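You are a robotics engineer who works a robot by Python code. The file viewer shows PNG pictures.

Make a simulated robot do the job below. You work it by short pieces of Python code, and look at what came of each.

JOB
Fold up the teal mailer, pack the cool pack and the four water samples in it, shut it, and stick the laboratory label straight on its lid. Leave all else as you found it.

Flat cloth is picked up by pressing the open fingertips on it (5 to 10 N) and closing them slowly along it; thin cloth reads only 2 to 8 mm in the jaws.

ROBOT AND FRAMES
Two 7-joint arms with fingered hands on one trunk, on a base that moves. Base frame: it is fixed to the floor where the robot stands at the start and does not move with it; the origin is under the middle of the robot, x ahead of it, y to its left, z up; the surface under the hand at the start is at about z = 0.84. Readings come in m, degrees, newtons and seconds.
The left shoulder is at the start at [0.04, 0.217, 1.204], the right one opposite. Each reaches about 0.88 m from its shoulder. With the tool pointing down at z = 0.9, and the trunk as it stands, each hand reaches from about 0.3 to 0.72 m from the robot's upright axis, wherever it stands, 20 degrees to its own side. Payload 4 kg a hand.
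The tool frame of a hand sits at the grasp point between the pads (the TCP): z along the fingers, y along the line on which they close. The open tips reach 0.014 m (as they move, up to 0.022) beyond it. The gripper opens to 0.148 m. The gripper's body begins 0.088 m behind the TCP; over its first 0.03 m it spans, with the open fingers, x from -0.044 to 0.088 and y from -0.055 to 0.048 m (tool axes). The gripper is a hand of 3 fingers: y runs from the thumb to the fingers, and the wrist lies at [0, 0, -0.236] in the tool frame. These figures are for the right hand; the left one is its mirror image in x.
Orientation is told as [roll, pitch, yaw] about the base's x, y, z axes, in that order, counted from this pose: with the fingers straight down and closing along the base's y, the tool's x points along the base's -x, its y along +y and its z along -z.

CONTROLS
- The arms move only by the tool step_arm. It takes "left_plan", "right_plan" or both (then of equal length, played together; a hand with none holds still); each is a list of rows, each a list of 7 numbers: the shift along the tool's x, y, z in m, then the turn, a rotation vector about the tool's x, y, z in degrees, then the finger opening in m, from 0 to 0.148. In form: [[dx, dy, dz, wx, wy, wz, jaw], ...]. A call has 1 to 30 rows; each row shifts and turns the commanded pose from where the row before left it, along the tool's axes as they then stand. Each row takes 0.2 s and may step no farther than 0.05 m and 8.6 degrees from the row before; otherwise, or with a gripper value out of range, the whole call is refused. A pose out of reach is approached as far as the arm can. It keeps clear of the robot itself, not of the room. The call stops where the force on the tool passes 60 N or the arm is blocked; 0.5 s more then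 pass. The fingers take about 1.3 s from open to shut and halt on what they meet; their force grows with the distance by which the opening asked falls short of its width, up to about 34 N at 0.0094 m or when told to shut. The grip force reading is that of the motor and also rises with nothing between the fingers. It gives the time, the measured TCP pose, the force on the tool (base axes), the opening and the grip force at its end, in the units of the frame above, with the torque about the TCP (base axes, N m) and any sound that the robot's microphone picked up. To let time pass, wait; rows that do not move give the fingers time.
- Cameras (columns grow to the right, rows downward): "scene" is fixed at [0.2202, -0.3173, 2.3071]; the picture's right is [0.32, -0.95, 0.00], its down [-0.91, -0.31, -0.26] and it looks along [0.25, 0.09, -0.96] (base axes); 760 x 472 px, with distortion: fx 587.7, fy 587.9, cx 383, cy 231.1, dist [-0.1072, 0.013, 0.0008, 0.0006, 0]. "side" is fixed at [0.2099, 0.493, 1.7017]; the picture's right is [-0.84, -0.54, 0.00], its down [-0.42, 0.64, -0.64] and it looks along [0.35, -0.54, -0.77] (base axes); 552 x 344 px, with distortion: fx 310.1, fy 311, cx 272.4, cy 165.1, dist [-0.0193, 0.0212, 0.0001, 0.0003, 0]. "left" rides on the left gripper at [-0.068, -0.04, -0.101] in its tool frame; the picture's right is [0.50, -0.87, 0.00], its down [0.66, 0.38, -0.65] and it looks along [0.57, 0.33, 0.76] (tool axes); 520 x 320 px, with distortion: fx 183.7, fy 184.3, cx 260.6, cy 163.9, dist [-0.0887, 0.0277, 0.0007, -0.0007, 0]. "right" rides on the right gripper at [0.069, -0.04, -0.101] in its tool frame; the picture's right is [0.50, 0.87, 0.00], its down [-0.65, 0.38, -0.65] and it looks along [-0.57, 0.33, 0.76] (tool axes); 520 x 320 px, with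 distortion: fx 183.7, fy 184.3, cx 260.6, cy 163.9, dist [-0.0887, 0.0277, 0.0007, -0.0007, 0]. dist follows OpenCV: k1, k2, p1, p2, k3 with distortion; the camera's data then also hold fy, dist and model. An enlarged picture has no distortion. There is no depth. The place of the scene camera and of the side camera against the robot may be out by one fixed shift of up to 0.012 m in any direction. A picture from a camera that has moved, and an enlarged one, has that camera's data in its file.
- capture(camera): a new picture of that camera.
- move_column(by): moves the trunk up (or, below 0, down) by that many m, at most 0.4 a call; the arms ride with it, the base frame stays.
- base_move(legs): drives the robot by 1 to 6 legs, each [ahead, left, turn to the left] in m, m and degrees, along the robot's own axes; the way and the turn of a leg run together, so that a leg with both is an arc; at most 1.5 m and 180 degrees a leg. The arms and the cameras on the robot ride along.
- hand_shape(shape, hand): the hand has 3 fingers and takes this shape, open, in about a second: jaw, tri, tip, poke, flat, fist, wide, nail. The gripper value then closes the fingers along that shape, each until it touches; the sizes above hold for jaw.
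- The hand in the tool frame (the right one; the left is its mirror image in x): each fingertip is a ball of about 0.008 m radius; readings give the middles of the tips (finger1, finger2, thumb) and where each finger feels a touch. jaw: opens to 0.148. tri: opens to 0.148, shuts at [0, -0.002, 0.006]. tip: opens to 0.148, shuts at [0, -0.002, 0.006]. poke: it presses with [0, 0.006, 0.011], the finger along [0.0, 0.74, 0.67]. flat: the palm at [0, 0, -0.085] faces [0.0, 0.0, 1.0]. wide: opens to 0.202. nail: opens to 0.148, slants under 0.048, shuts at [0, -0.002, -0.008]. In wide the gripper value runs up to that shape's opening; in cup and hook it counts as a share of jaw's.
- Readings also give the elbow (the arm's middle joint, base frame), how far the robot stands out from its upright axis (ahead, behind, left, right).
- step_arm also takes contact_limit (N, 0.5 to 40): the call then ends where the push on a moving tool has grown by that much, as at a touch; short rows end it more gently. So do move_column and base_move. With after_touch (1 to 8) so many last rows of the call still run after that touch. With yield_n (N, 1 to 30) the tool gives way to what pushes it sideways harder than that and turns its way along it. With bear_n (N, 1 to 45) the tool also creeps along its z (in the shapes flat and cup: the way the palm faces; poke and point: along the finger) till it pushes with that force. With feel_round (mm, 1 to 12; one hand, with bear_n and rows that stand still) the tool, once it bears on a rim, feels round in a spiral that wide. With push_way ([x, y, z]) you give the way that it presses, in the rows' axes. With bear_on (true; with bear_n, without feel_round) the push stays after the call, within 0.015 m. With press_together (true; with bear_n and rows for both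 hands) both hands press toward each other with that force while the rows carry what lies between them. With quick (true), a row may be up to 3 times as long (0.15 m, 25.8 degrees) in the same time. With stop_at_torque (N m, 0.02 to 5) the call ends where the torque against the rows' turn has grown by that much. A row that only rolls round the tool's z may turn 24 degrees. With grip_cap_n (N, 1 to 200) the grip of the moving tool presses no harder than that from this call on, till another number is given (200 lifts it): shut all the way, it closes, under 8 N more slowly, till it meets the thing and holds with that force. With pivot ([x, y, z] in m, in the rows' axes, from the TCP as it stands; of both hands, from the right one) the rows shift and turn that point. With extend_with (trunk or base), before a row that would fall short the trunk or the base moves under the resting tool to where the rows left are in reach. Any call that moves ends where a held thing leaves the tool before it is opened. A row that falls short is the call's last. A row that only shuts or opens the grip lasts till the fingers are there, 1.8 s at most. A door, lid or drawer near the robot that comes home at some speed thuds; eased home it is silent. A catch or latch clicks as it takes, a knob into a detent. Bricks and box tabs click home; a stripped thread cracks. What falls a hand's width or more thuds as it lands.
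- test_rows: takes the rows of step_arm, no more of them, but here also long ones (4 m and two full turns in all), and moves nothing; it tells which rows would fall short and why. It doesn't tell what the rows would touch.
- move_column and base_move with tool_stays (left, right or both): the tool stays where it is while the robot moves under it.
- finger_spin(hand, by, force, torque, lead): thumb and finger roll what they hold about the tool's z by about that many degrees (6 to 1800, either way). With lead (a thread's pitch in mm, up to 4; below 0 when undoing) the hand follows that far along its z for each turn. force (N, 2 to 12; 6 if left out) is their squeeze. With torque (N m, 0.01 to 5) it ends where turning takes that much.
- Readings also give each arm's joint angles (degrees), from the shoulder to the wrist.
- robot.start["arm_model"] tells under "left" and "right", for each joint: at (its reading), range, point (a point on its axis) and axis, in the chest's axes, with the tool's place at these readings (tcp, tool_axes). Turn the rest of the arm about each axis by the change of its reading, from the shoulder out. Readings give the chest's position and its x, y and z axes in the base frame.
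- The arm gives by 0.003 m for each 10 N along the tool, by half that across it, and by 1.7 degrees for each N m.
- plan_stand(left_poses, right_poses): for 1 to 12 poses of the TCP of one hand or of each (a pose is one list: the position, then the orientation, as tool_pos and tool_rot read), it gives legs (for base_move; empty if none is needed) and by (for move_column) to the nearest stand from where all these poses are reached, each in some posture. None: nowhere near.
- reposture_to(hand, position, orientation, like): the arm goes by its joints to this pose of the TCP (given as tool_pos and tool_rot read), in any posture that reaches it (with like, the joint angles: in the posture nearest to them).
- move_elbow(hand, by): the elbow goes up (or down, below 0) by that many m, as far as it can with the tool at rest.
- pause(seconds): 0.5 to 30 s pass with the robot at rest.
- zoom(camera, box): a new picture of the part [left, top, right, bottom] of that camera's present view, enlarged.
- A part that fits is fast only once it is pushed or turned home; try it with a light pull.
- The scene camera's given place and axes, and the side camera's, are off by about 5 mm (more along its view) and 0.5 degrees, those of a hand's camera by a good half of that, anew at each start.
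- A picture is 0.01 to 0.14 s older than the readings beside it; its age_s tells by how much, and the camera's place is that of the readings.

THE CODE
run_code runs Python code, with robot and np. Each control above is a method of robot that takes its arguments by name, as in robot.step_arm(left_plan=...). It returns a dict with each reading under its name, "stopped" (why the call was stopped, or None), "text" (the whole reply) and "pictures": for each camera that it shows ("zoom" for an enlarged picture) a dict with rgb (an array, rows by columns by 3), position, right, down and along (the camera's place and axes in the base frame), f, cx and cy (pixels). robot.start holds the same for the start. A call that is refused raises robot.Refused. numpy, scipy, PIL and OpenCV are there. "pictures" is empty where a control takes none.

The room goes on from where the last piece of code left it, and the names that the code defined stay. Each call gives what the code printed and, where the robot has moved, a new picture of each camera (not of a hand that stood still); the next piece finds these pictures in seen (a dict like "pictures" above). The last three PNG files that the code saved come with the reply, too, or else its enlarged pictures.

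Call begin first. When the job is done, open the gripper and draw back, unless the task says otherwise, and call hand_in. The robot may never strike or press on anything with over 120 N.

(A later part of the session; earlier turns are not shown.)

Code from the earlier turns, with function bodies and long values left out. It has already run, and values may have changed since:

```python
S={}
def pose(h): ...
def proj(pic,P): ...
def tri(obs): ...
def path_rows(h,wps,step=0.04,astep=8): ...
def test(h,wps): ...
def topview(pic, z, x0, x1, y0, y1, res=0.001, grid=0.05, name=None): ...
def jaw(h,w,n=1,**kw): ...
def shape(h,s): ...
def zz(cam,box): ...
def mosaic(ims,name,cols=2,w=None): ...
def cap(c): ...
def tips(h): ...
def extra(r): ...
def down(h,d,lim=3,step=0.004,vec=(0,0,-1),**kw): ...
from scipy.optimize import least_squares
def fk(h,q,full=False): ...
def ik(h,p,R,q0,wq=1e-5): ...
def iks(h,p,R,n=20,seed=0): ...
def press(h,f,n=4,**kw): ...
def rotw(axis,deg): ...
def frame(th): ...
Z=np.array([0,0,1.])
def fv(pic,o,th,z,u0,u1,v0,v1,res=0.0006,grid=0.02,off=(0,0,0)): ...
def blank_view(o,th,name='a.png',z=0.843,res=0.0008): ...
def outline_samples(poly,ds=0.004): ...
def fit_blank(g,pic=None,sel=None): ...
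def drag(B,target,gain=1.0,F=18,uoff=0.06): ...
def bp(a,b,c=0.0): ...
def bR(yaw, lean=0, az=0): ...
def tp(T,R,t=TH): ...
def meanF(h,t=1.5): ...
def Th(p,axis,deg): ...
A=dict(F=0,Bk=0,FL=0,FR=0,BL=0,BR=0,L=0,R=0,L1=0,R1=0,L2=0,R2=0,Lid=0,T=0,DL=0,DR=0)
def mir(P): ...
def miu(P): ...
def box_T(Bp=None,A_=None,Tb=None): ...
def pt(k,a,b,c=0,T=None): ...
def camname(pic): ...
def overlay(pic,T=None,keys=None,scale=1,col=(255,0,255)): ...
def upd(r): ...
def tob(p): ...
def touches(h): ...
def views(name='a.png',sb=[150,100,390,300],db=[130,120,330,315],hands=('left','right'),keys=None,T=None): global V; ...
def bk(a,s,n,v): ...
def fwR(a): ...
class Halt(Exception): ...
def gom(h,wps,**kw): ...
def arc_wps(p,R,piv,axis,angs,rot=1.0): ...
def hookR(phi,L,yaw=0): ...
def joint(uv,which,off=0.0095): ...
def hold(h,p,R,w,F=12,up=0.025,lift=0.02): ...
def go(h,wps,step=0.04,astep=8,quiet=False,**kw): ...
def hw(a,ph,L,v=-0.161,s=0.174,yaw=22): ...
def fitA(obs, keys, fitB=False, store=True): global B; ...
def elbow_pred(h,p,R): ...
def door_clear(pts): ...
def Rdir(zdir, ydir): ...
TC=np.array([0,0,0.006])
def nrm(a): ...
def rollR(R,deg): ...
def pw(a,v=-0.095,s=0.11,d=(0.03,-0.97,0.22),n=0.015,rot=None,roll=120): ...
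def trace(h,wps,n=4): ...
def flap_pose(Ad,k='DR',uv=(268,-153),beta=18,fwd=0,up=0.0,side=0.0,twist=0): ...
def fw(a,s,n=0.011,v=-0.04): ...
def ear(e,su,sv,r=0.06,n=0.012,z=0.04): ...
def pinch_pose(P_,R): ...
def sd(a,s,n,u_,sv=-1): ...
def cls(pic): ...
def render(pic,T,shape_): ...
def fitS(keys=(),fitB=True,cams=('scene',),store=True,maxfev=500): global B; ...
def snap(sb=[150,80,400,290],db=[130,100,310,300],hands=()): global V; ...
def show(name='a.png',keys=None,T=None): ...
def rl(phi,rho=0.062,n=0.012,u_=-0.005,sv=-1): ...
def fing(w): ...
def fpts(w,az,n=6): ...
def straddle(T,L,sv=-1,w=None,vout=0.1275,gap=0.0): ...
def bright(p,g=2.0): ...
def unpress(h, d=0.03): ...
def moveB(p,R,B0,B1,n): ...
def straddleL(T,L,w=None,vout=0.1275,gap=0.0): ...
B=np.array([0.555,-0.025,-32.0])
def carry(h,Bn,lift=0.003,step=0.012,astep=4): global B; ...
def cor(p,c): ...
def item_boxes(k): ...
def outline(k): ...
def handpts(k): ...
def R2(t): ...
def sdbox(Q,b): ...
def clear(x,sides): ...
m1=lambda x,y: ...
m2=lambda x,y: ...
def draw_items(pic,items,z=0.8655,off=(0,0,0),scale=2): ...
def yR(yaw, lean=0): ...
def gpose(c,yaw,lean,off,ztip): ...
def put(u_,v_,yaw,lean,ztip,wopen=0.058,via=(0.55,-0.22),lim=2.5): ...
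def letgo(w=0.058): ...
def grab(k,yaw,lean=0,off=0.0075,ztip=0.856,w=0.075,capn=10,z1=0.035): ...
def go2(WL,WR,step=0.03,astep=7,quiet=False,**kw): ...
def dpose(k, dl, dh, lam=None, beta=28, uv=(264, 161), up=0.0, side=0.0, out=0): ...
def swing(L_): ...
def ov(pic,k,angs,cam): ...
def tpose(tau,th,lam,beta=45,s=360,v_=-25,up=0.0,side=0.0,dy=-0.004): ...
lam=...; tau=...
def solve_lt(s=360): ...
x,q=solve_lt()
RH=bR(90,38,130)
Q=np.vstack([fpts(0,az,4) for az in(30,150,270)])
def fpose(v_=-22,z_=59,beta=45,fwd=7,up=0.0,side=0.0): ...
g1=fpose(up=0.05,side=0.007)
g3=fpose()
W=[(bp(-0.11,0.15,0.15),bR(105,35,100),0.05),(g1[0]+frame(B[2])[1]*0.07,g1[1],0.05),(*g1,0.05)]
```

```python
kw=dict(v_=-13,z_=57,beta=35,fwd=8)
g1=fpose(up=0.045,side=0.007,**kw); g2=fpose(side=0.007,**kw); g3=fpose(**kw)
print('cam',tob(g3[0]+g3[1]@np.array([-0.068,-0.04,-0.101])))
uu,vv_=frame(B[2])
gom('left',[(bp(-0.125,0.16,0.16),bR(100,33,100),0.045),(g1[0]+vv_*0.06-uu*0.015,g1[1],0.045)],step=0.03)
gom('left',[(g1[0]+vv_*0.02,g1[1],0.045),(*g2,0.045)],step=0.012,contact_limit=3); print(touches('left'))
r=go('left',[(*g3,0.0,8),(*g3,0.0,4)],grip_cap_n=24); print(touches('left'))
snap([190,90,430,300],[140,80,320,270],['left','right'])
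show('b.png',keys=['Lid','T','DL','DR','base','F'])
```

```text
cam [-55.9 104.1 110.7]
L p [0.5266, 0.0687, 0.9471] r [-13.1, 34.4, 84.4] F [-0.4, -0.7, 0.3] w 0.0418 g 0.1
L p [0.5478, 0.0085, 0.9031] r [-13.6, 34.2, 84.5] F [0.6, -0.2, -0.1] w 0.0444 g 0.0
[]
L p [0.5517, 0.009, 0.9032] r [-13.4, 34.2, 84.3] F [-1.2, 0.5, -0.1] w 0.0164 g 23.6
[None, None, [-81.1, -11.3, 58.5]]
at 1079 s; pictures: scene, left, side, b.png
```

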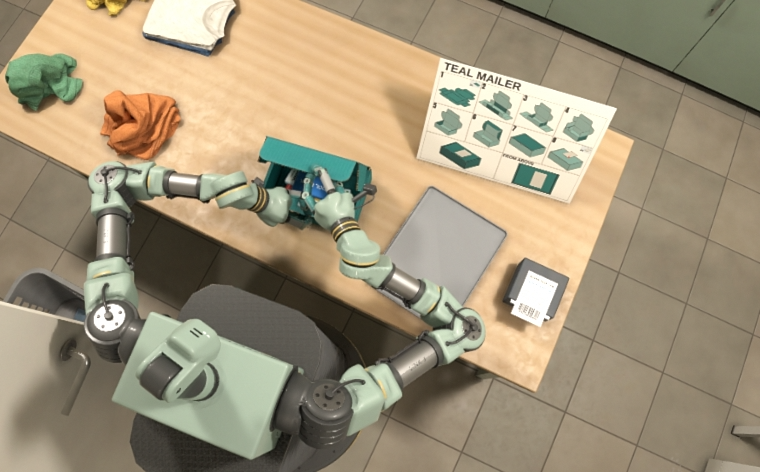

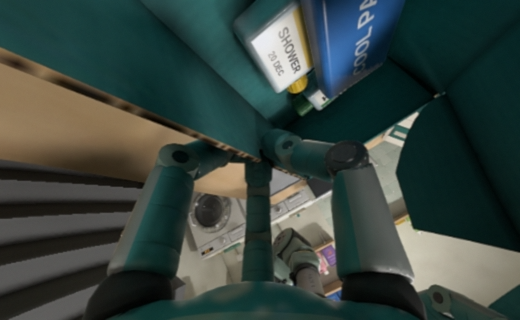

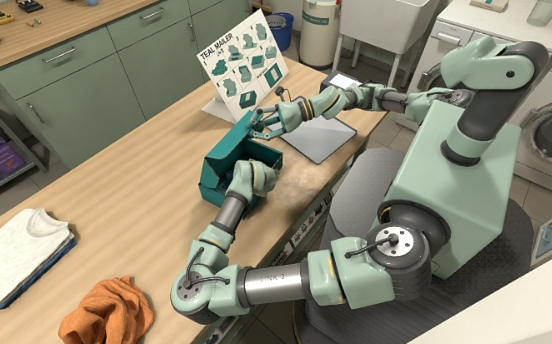

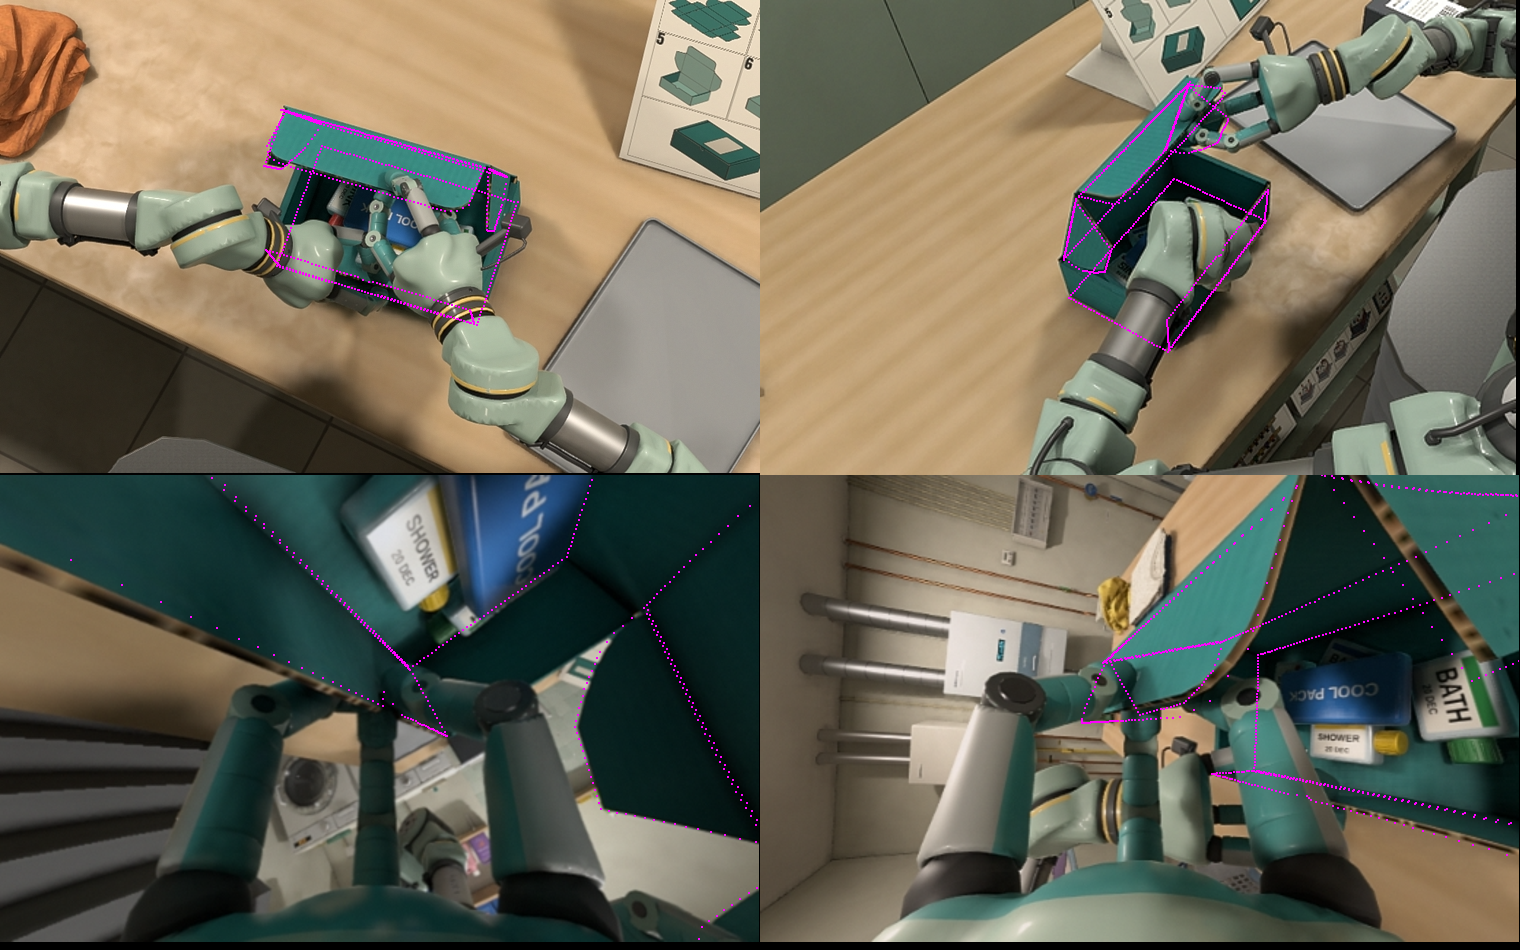

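```python
TW=[(18,62,60),(15,75,70),(13,88,79),(12,99,87)]
r=test('right',[tpose(t,h_,l,v_=-29) for l,t,h_ in TW])
for l,t,h_ in TW:
    r=go('right',[tpose(t,h_,l,v_=-29)],step=0.006,astep=4)
    print('   L',S['left_contact_force'])
    if r['stopped']: break
snap([190,90,430,300],[140,80,320,270],['left','right'])
A.update(Lid=12,T=99); fitS(['Lid'],fitB=True); x,q=solve_lt(); print(x,q); A.update(T=x[1])
show('b.png',keys=['Lid','T','DL','DR','base','F'])
```

```text
every row is in reach
right fingertips at the last pose, as now bent (base frame): [[0.645, -0.014, 1.042], [0.638, -0.006, 1.041], [0.64, -0.009, 1.056]]
R p [0.6206, -0.0119, 1.0722] r [-80.5, -9.5, 136.4] F [-2.2, 0.0, 2.7] w 0.015 g 26.0
   L [-0.1, -0.1, 0.6]
R p [0.6264, -0.0116, 1.0651] r [-85.4, -4.4, 136.7] F [-2.4, -0.2, 4.8] w 0.015 g 26.1
   L [0.3, 0.8, 0.5]
R p [0.6335, -0.012, 1.0533] r [-90.6, 0.2, 137.1] F [-2.6, 1.2, 5.0] w 0.015 g 26.3
   L [-1.1, 0.7, 1.1]
R p [0.6393, -0.0115, 1.0457] r [-95.4, 5.3, 136.7] F [-2.5, 1.1, 4.8] w 0.0151 g 26.1
   L [0.1, -0.4, 0.1]
B [0.6408 0.0209 1.6307] {'Lid': 12.5}
[12.55680719 97.51073244] [  1.3 -28.1 207.2]
at 1083 s; pictures: scene, right, side, b.png
```

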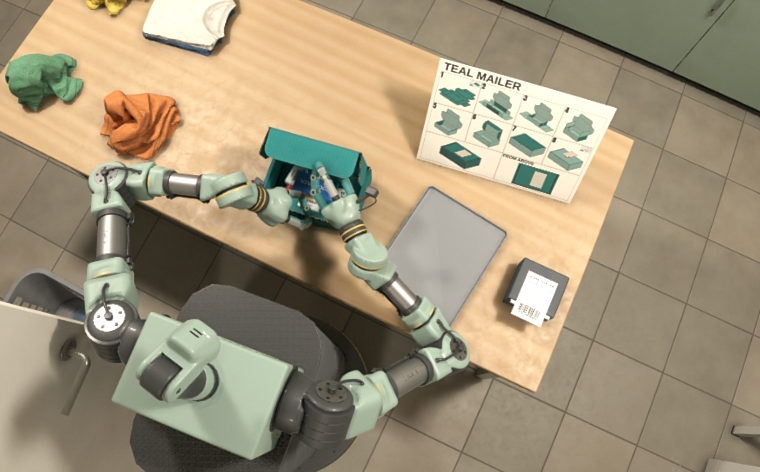

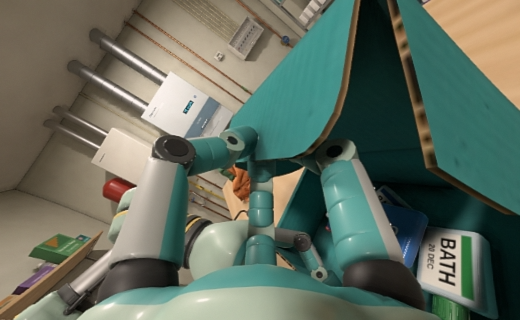

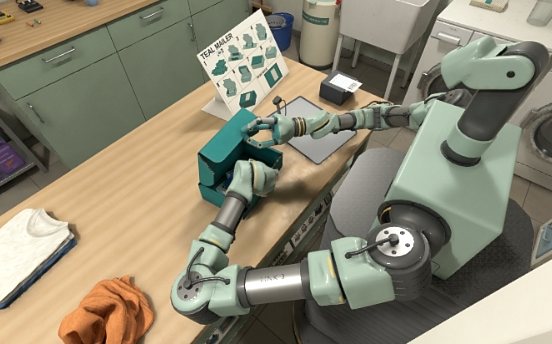

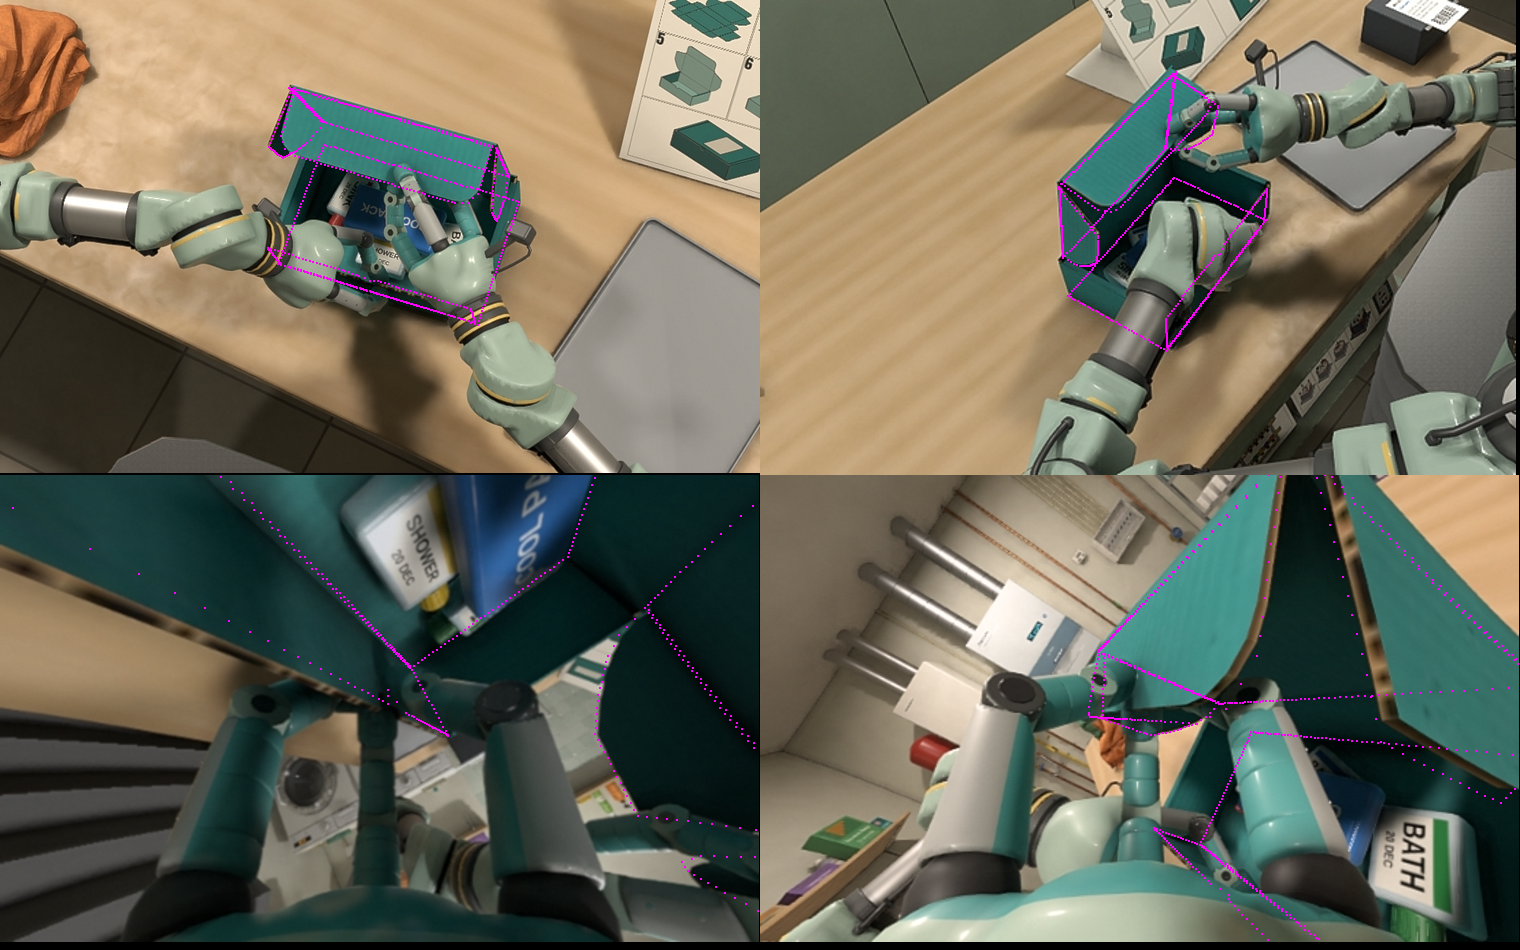

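```python
for l,t,h_ in [(13,85,76),(14,72,66),(15,62,60)]:
    r=go('right',[tpose(t,h_,l,v_=-29)],step=0.008,astep=5)
r=go('right',[tpose(62,60,15,v_=-29,side=0.005)+(0.045,4)]); print(touches('right'))
gom('right',[tpose(62,60,15,v_=-29,side=0.005,up=0.06)],step=0.012); print(touches('right'))
gom('right',[(np.array([0.53,-0.14,1.16]),bR(70,25,-110),0.08)])
carry('left',[0.592,0.015,0.0],lift=0.0005,step=0.008)
snap([190,90,430,300],[140,80,320,270],['left','right'])
A.update(Lid=15,T=62); fitS(['Lid'],fitB=True)
show('b.png',keys=['Lid','T','DL','DR','base','F'])
```

```text
R p [0.6373, -0.0111, 1.0566] r [-87.9, -1.8, 136.6] F [-1.7, 1.6, 3.4] w 0.0151 g 25.7
R p [0.6322, -0.0141, 1.0669] r [-81.9, -7.9, 136.0] F [-0.3, 4.3, 2.1] w 0.0151 g 26.1
R p [0.6305, -0.0104, 1.0758] r [-77.9, -11.9, 135.2] F [0.2, -2.6, -0.2] w 0.0151 g 26.3
R p [0.6287, -0.0151, 1.0705] r [-78.4, -11.7, 135.4] F [0.4, 0.5, 0.5] w 0.0453 g 0.1
[]
R p [0.5905, -0.0552, 1.0855] r [-78.1, -11.2, 135.5] F [-0.8, 0.2, -1.0] w 0.0457 g 0.1
[]
R p [0.5294, -0.1394, 1.1595] r [0.2, -24.8, 71.4] F [-0.8, 0.7, 0.6] w 0.0791 g 0.1
L p [0.5033, 0.0063, 0.9035] r [-13.1, 34.0, 82.8] F [0.6, -2.0, 0.0] w 0.0158 g 24.3
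B [0.5915 0.0194 3.7436] {'Lid': 15.1}
at 1096 s; pictures: scene, right, left, side, b.png
```

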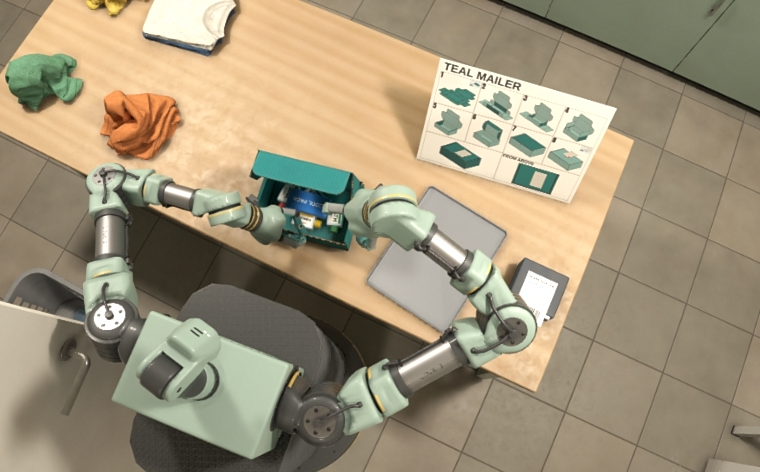

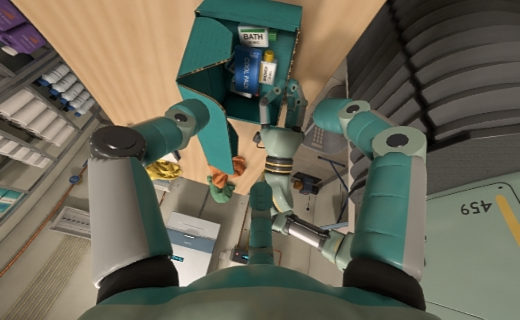

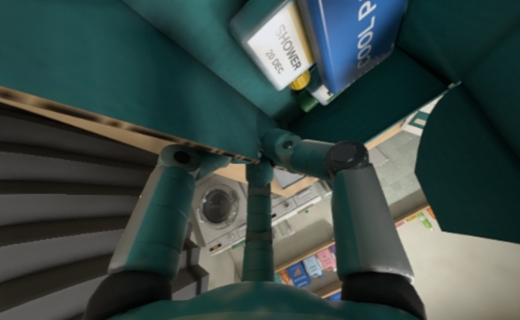

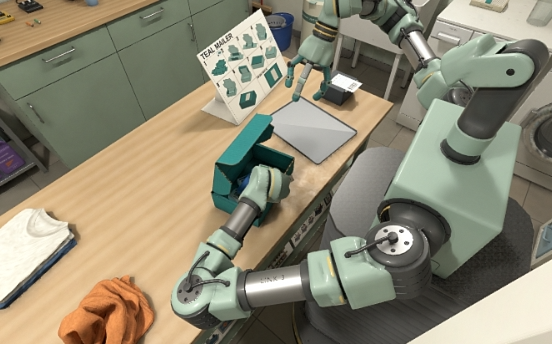

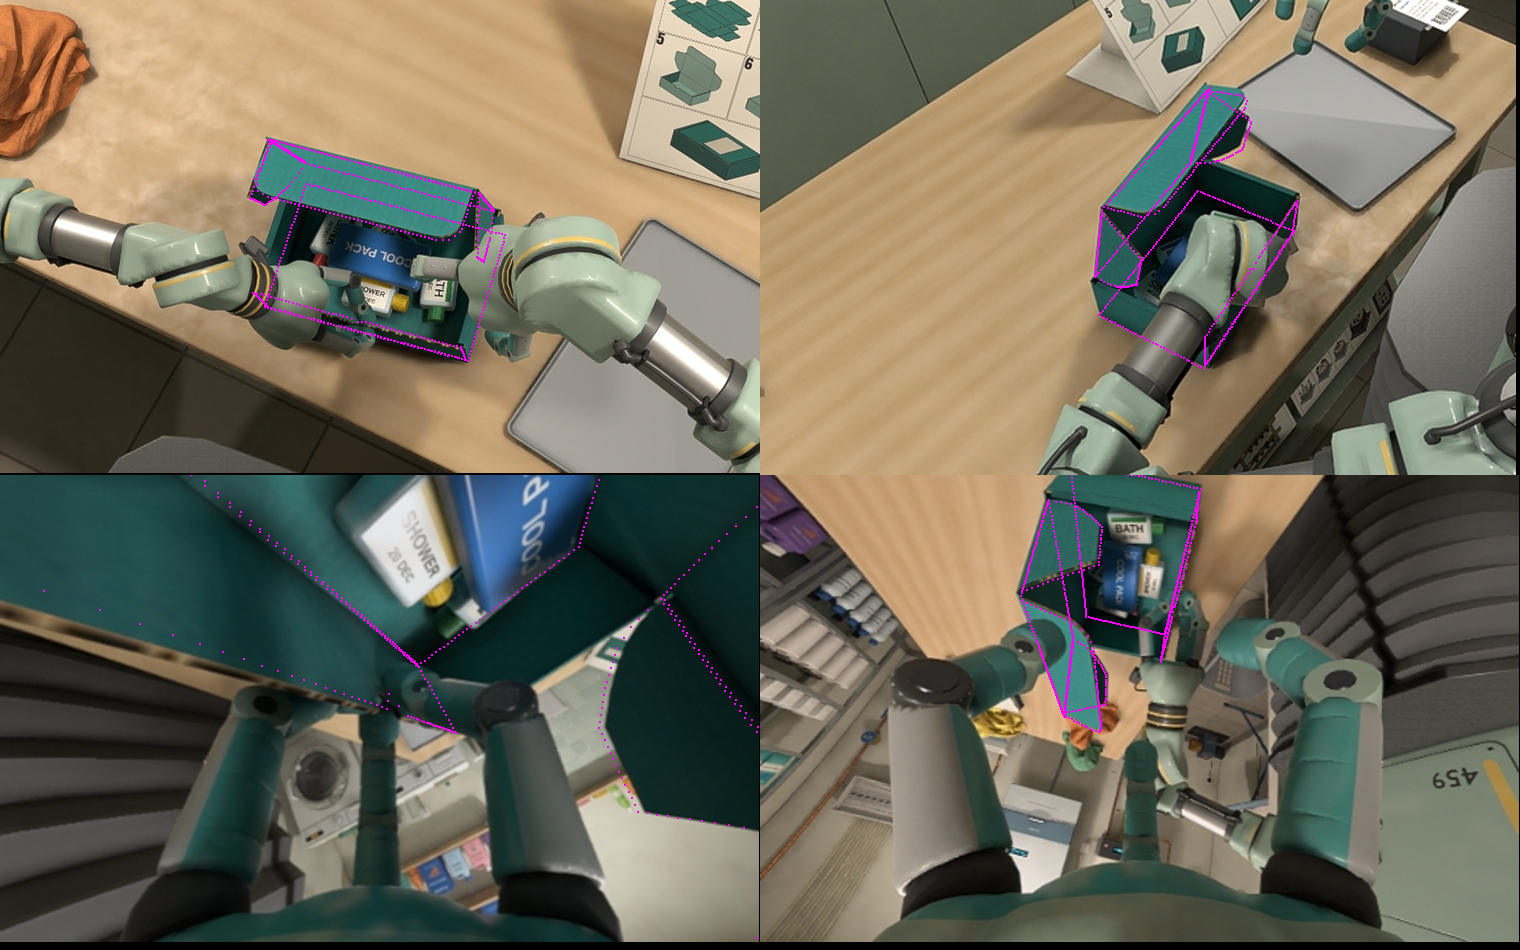

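```python
pl,Rl=pose('left'); uu,vv_=frame(B[2])
r=go('left',[(pl-uu*0.004,Rl,0.045,4)]); print(touches('left'))
pl,Rl=pose('left')
gom('left',[(pl+Z*0.045+vv_*0.02-uu*0.005,Rl),(pl+Z*0.06+vv_*0.08-uu*0.02,Rl)],step=0.015)
gom('left',[(bp(-0.11,0.17,0.16),bR(105,30,100),0.045),(bp(-0.01,0.235,0.13),bR(120,30,90),0.148)])
def surf(k,s,lam,tau,off):
    q=tob(pt(k,s,0,-3-off,box_T(None,{'Lid':lam,'T':tau}))); return np.array([q[0],q[2]])
def claw(lam,tau,b=45,w=0.076,tilt=None,rad=7.5,lift=0.0,v_=0.0,verbose=False):
    r_=w/2*1000+8; Pf=surf('T',307+b,lam,tau,rad)
    L0=surf('Lid',307,lam,tau,rad); d=surf('Lid',207,lam,tau,rad)-L0; d/=np.linalg.norm(d)
    e=L0-Pf; a=-(e@d)+np.sqrt(max((e@d)**2-(e@e-(1.5*r_)**2),0)); Pt=L0+a*d
    t=np.degrees(np.arctan2(Pt[1]-Pf[1],Pt[0]-Pf[0]))   # rear finger higher: the hand leans forward
    if tilt is not None: t=max(t,tilt)
    c=Pf+0.5*r_*np.array([np.cos(np.radians(t)),np.sin(np.radians(t))])
    R_=bR(-30,t,180)
    if verbose: print((lam,tau),'a',round(a),'tilt',round(t,1),'Pf',Pf.round(),'tip',surf('T',374,lam,tau,0).round())
    return (bp(c[0]/1000,v_,c[1]/1000+lift)-R_@TC,R_,w)
CP_=[(15,62),(25,66),(35,68),(45,70),(52,78),(56,90),(59,100),(61,105),(65,105),(70,102)]
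W=[claw(l,t,tilt=0,verbose=True) for l,t in CP_]
test('right',[claw(15,62,tilt=0,lift=0.04)]+W)
snap([190,90,430,300],[140,80,320,270],['left'])
fitS(['Lid'],fitB=True)
show('b.png',keys=['Lid','T','DL','DR','base','F'])
```

```text
L p [0.4995, 0.0066, 0.9037] r [-13.3, 33.9, 83.0] F [-0.2, -1.1, -0.1] w 0.0453 g 0.1
[]
L p [0.474, 0.0859, 0.9633] r [-13.2, 34.0, 82.8] F [-0.4, 0.0, -0.6] w 0.046 g 0.0
L p [0.565, 0.2523, 0.973] r [16.5, 25.8, 127.7] F [0.1, 0.3, -0.8] w 0.1455 g 0.1
(15, 62) a 23 tilt 0 Pf [  4. 243.] tip [-19. 241.]
(25, 66) a 24 tilt 0 Pf [-25. 224.] tip [-47. 216.]
(35, 68) a 24 tilt 0 Pf [-50. 201.] tip [-70. 189.]
(45, 70) a 25 tilt 0 Pf [-70. 175.] tip [-88. 159.]
(52, 78) a 27 tilt 8.8 Pf [-79. 150.] tip [-92. 130.]
(56, 90) a 33 tilt 16.6 Pf [-79. 130.] tip [-85. 108.]
(59, 100) a 40 tilt 21.0 Pf [-75. 117.] tip [-77.  94.]
(61, 105) a 44 tilt 22.9 Pf [-73. 109.] tip [-72.  86.]
(65, 105) a 44 tilt 26.9 Pf [-76.  98.] tip [-73.  75.]
(70, 102) a 41 tilt 32.0 Pf [-80.  86.] tip [-76.  62.]
every row is in reach
right fingertips at the last pose, as now bent (base frame): [[0.508, 0.055, 0.928], [0.571, 0.018, 0.965], [0.514, -0.027, 0.928]]
B [0.5908 0.0198 4.1755] {'Lid': 15.2}
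at 1103 s; pictures: scene, left, side, b.png
```

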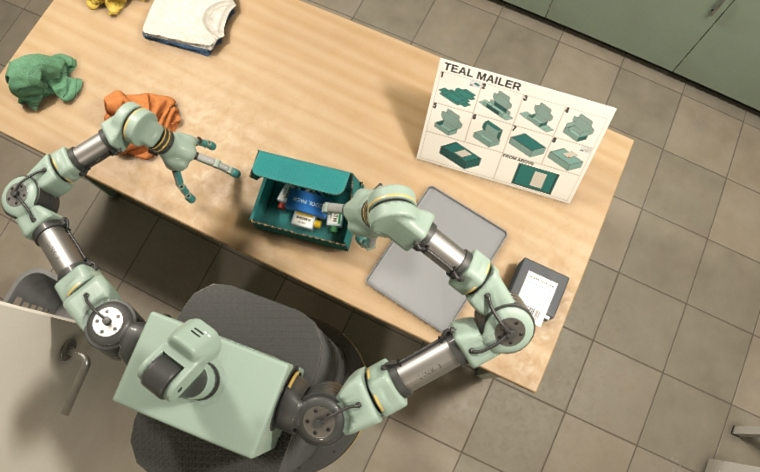

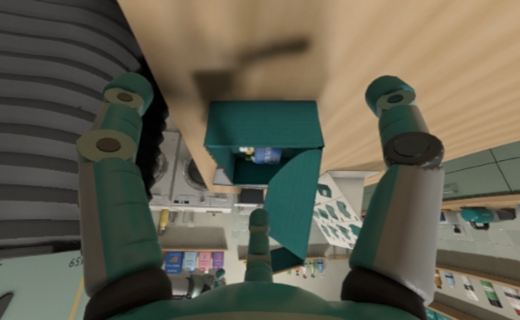

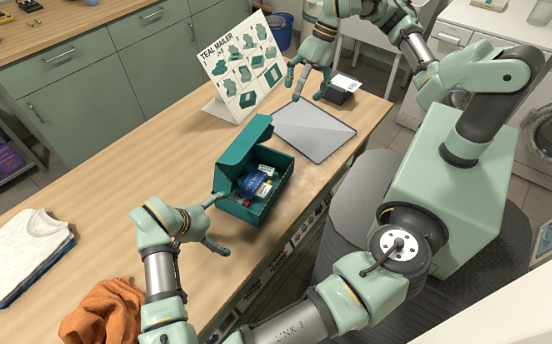

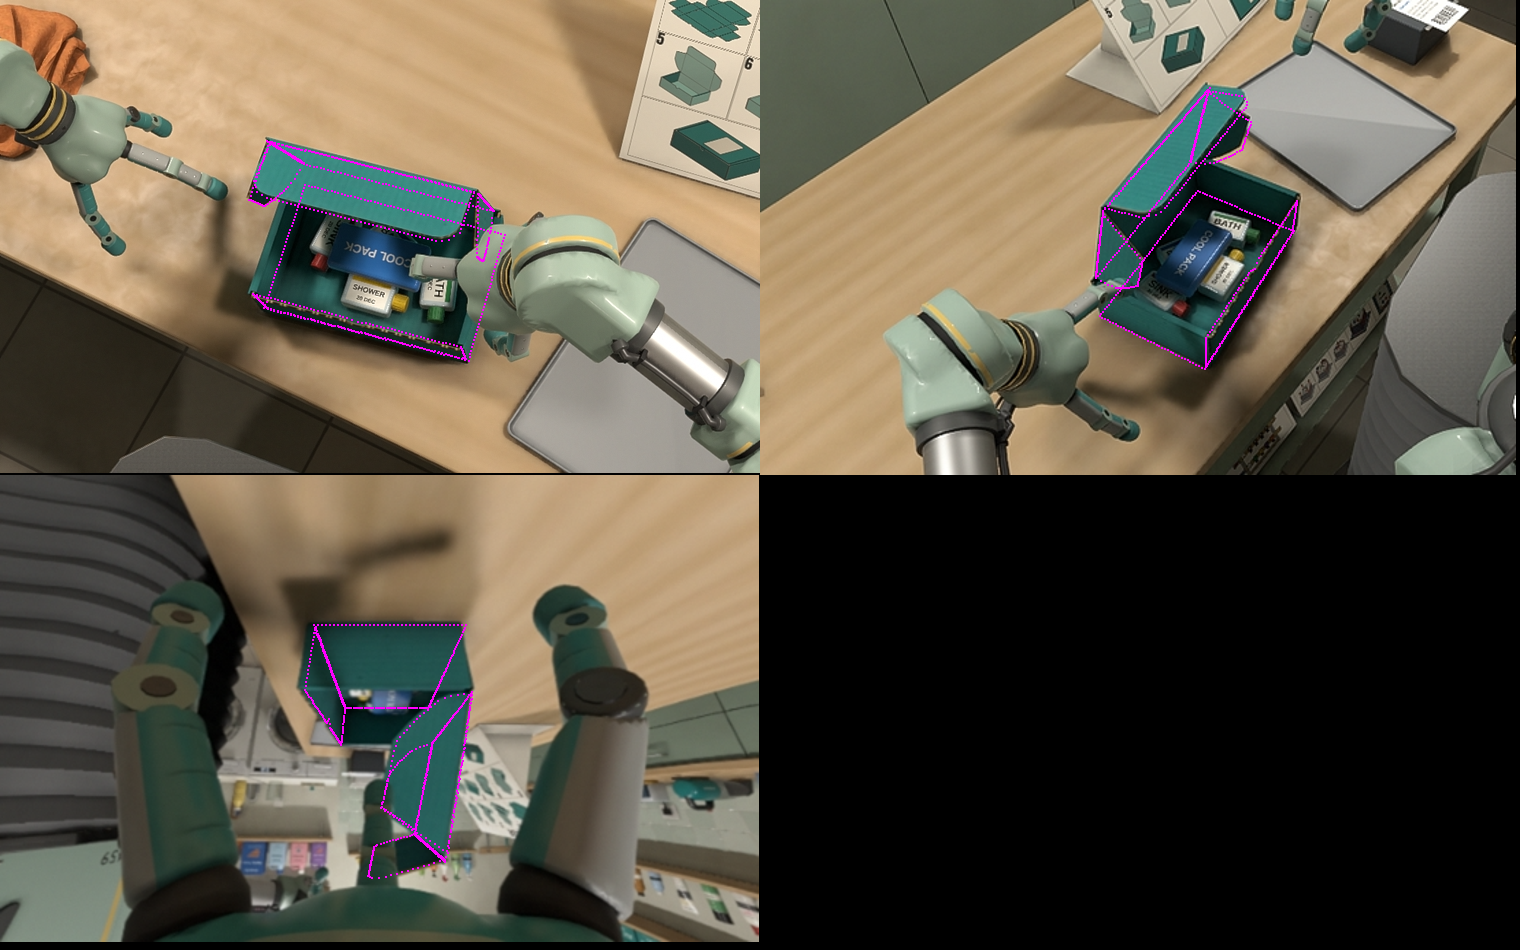

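```python
w0=claw(15,60,tilt=0,lift=0.03)
gom('right',[(np.array([0.56,-0.06,1.15]),bR(10,10,-110),0.076),w0])
r=go('right',[claw(15,60,tilt=0,lift=0.008),claw(15,63,tilt=0),claw(22,67,tilt=0),claw(28,69,tilt=0)],step=0.008,contact_limit=7); print(touches('right'))
ims=[bright(zz('left',[225,120,335,188]),1.8).resize((760,470)),bright(zz('scene',[325,170,385,235]),1.8)]
if not r['stopped']:
    r=go('right',[claw(33,70,tilt=0),claw(39,71,tilt=0),claw(44,72,tilt=0)],step=0.005,contact_limit=7); print(touches('right'))
ims+=[bright(zz('left',[225,120,335,188]),1.8).resize((760,470)),bright(zz('scene',[325,170,385,235]),1.8)]
mosaic(ims,'a.png')
snap([190,90,430,300],[140,80,320,270],['left','right'])
A.update(Lid=44,T=72,DL=85,DR=85); show('b.png',keys=['Lid','T','DL','DR','base','F'])
```

```text
R p [0.6199, 0.0189, 1.1214] r [0.3, 0.3, -25.6] F [-0.1, 0.3, -0.3] w 0.0756 g 0.0
R p [0.58, 0.022, 1.0645] r [0.0, 0.2, -25.7] F [0.6, 0.6, 1.7] w 0.0757 g 0.1
[[-30.0, 46.9, 208.0], None, None]
STOPPED: stopped in row 7 (right hand): the force on the tool changed by as much as was asked; the commanded pose now lies on the row's line, as far along as the tool got
R p [0.5708, 0.0171, 1.0565] r [0.3, -0.7, -25.9] F [2.2, 0.5, 3.1] w 0.0768 g 0.0
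[[-41.6, 41.1, 198.0], [21.1, -1.6, 204.4], None]
at 1112 s; pictures: scene, right, side, a.png, b.png
```

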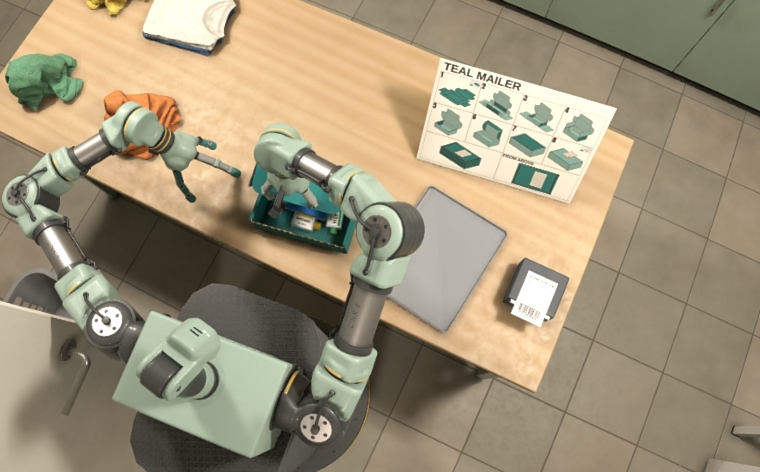

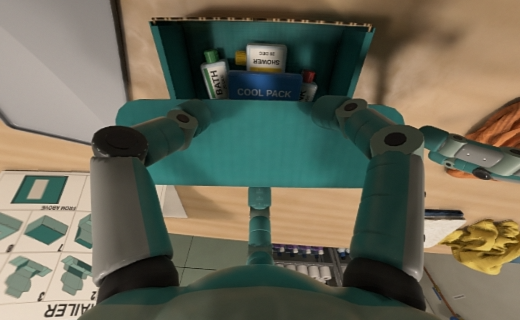

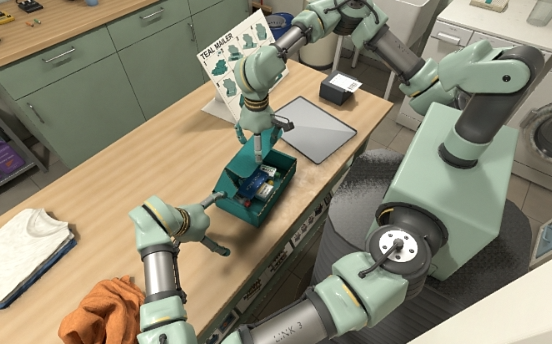

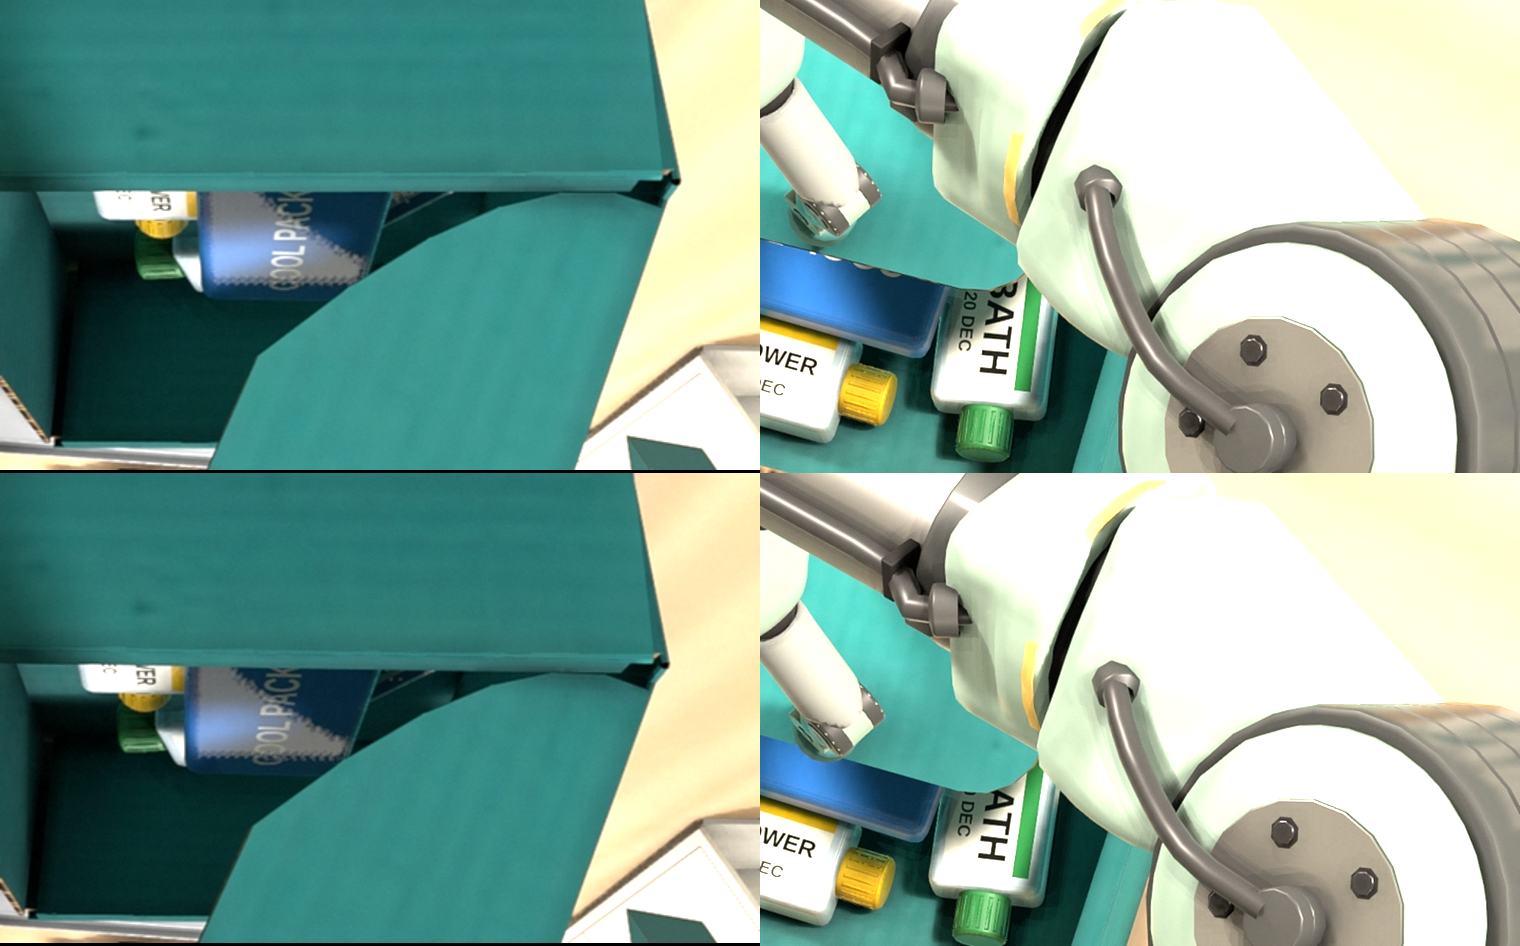

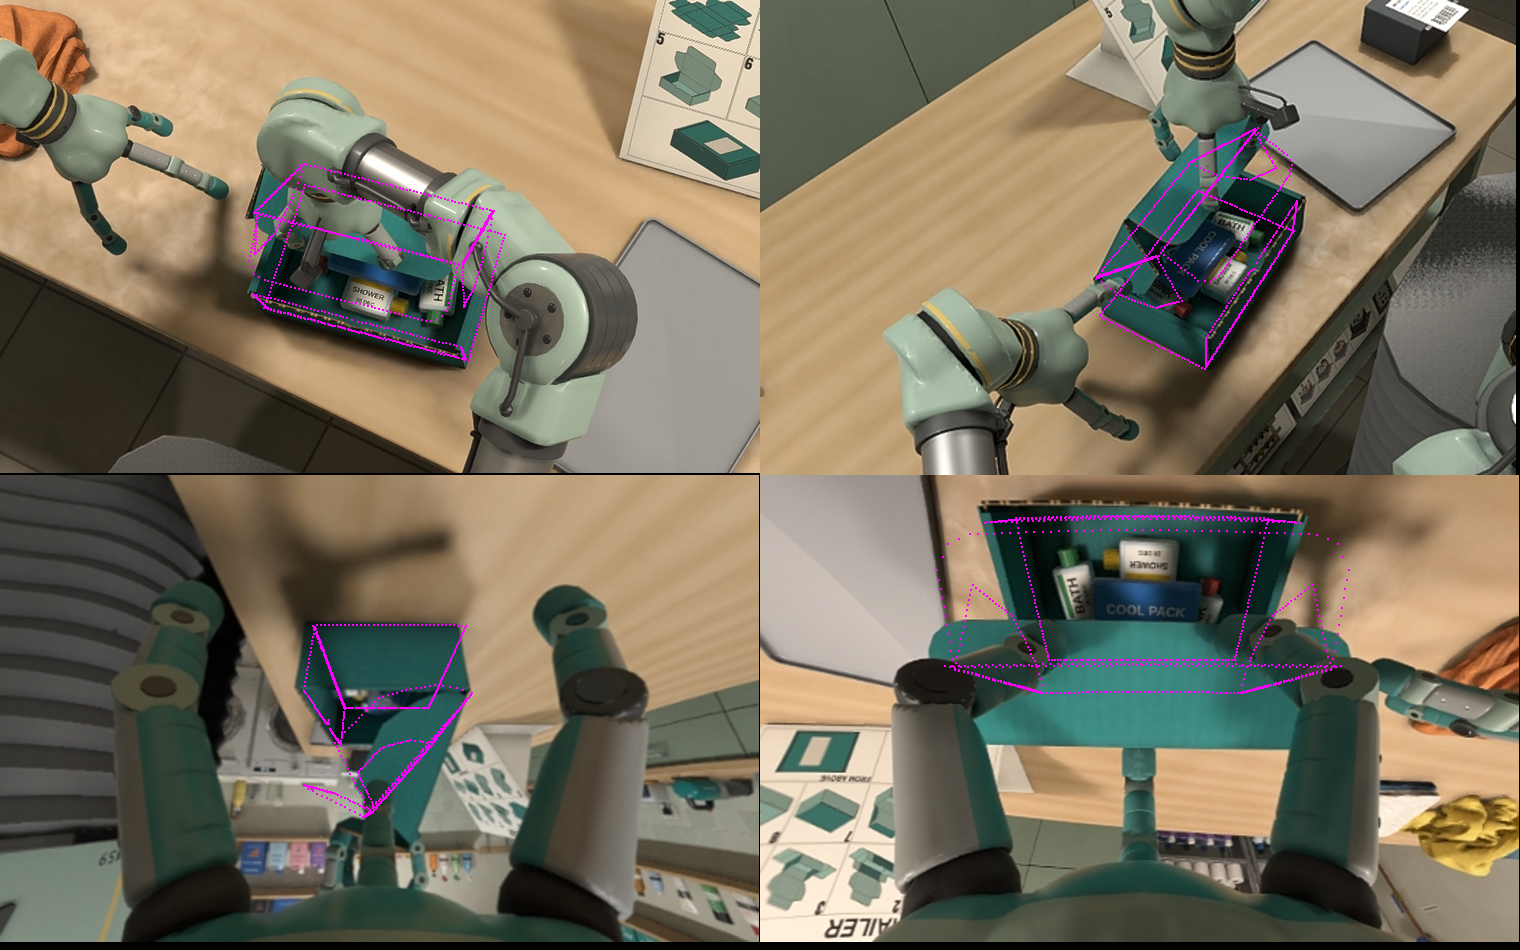

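```python
A.update(Lid=27,T=72,DL=79,DR=79); fitS(['Lid','T'],fitB=True); show('a.png',keys=['Lid','T','DL','DR','base','F'])
pa,Ra=pose('right'); uu,vv_=frame(B[2])
gom('right',[(pa+uu*0.007+Z*0.006,Ra)],step=0.004); print(touches('right'))
tp_=tips('left'); print(tob(tp_))
pl,Rl=pose('left'); t2=Rl.T@(tp_[1]-pl)
gom('left',[tp(bp(-0.006,0.142,0.142),Rl,t2)],step=0.01)
gom('left',[tp(bp(-0.006,0.121,0.142),Rl,t2)],step=0.003,contact_limit=4); print(touches('left'),tob(tips('left')))
snap([190,90,430,300],[140,80,320,270],['left','right'])
A.update(Lid=25,T=66,DL=88); fitS(['Lid','T'],fitB=True); show('b.png',keys=['Lid','T','DL','DR','base','F'])
```

```text
B [0.5862 0.0174 2.5674] {'Lid': 24.4, 'T': 85.9}
R p [0.576, 0.0167, 1.0625] r [-0.2, 0.0, -25.7] F [-0.7, -0.4, 2.5] w 0.074 g 0.0
[[-30.7, 41.9, 204.2], None, None]
[[-80.6 267.  104.8]
 [ -7.9 163.2 166.9]
 [ 61.6 270.2 105. ]]
L p [0.5701, 0.2318, 0.9475] r [16.5, 25.9, 127.5] F [0.6, 0.1, 0.1] w 0.1455 g 0.0
L p [0.5686, 0.2117, 0.9487] r [16.5, 25.8, 127.7] F [0.6, -0.3, -0.3] w 0.1472 g 0.2
[None, [-2.2, 112.3, 140.2], None] [[-80.6 225.3  80.3]
 [ -6.8 120.6 141.4]
 [ 61.2 229.4  80.1]]
B [0.5846 0.0183 2.2421] {'Lid': 23.4, 'T': 68.9}
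at 1117 s; pictures: scene, right, left, side, a.png, b.png
```

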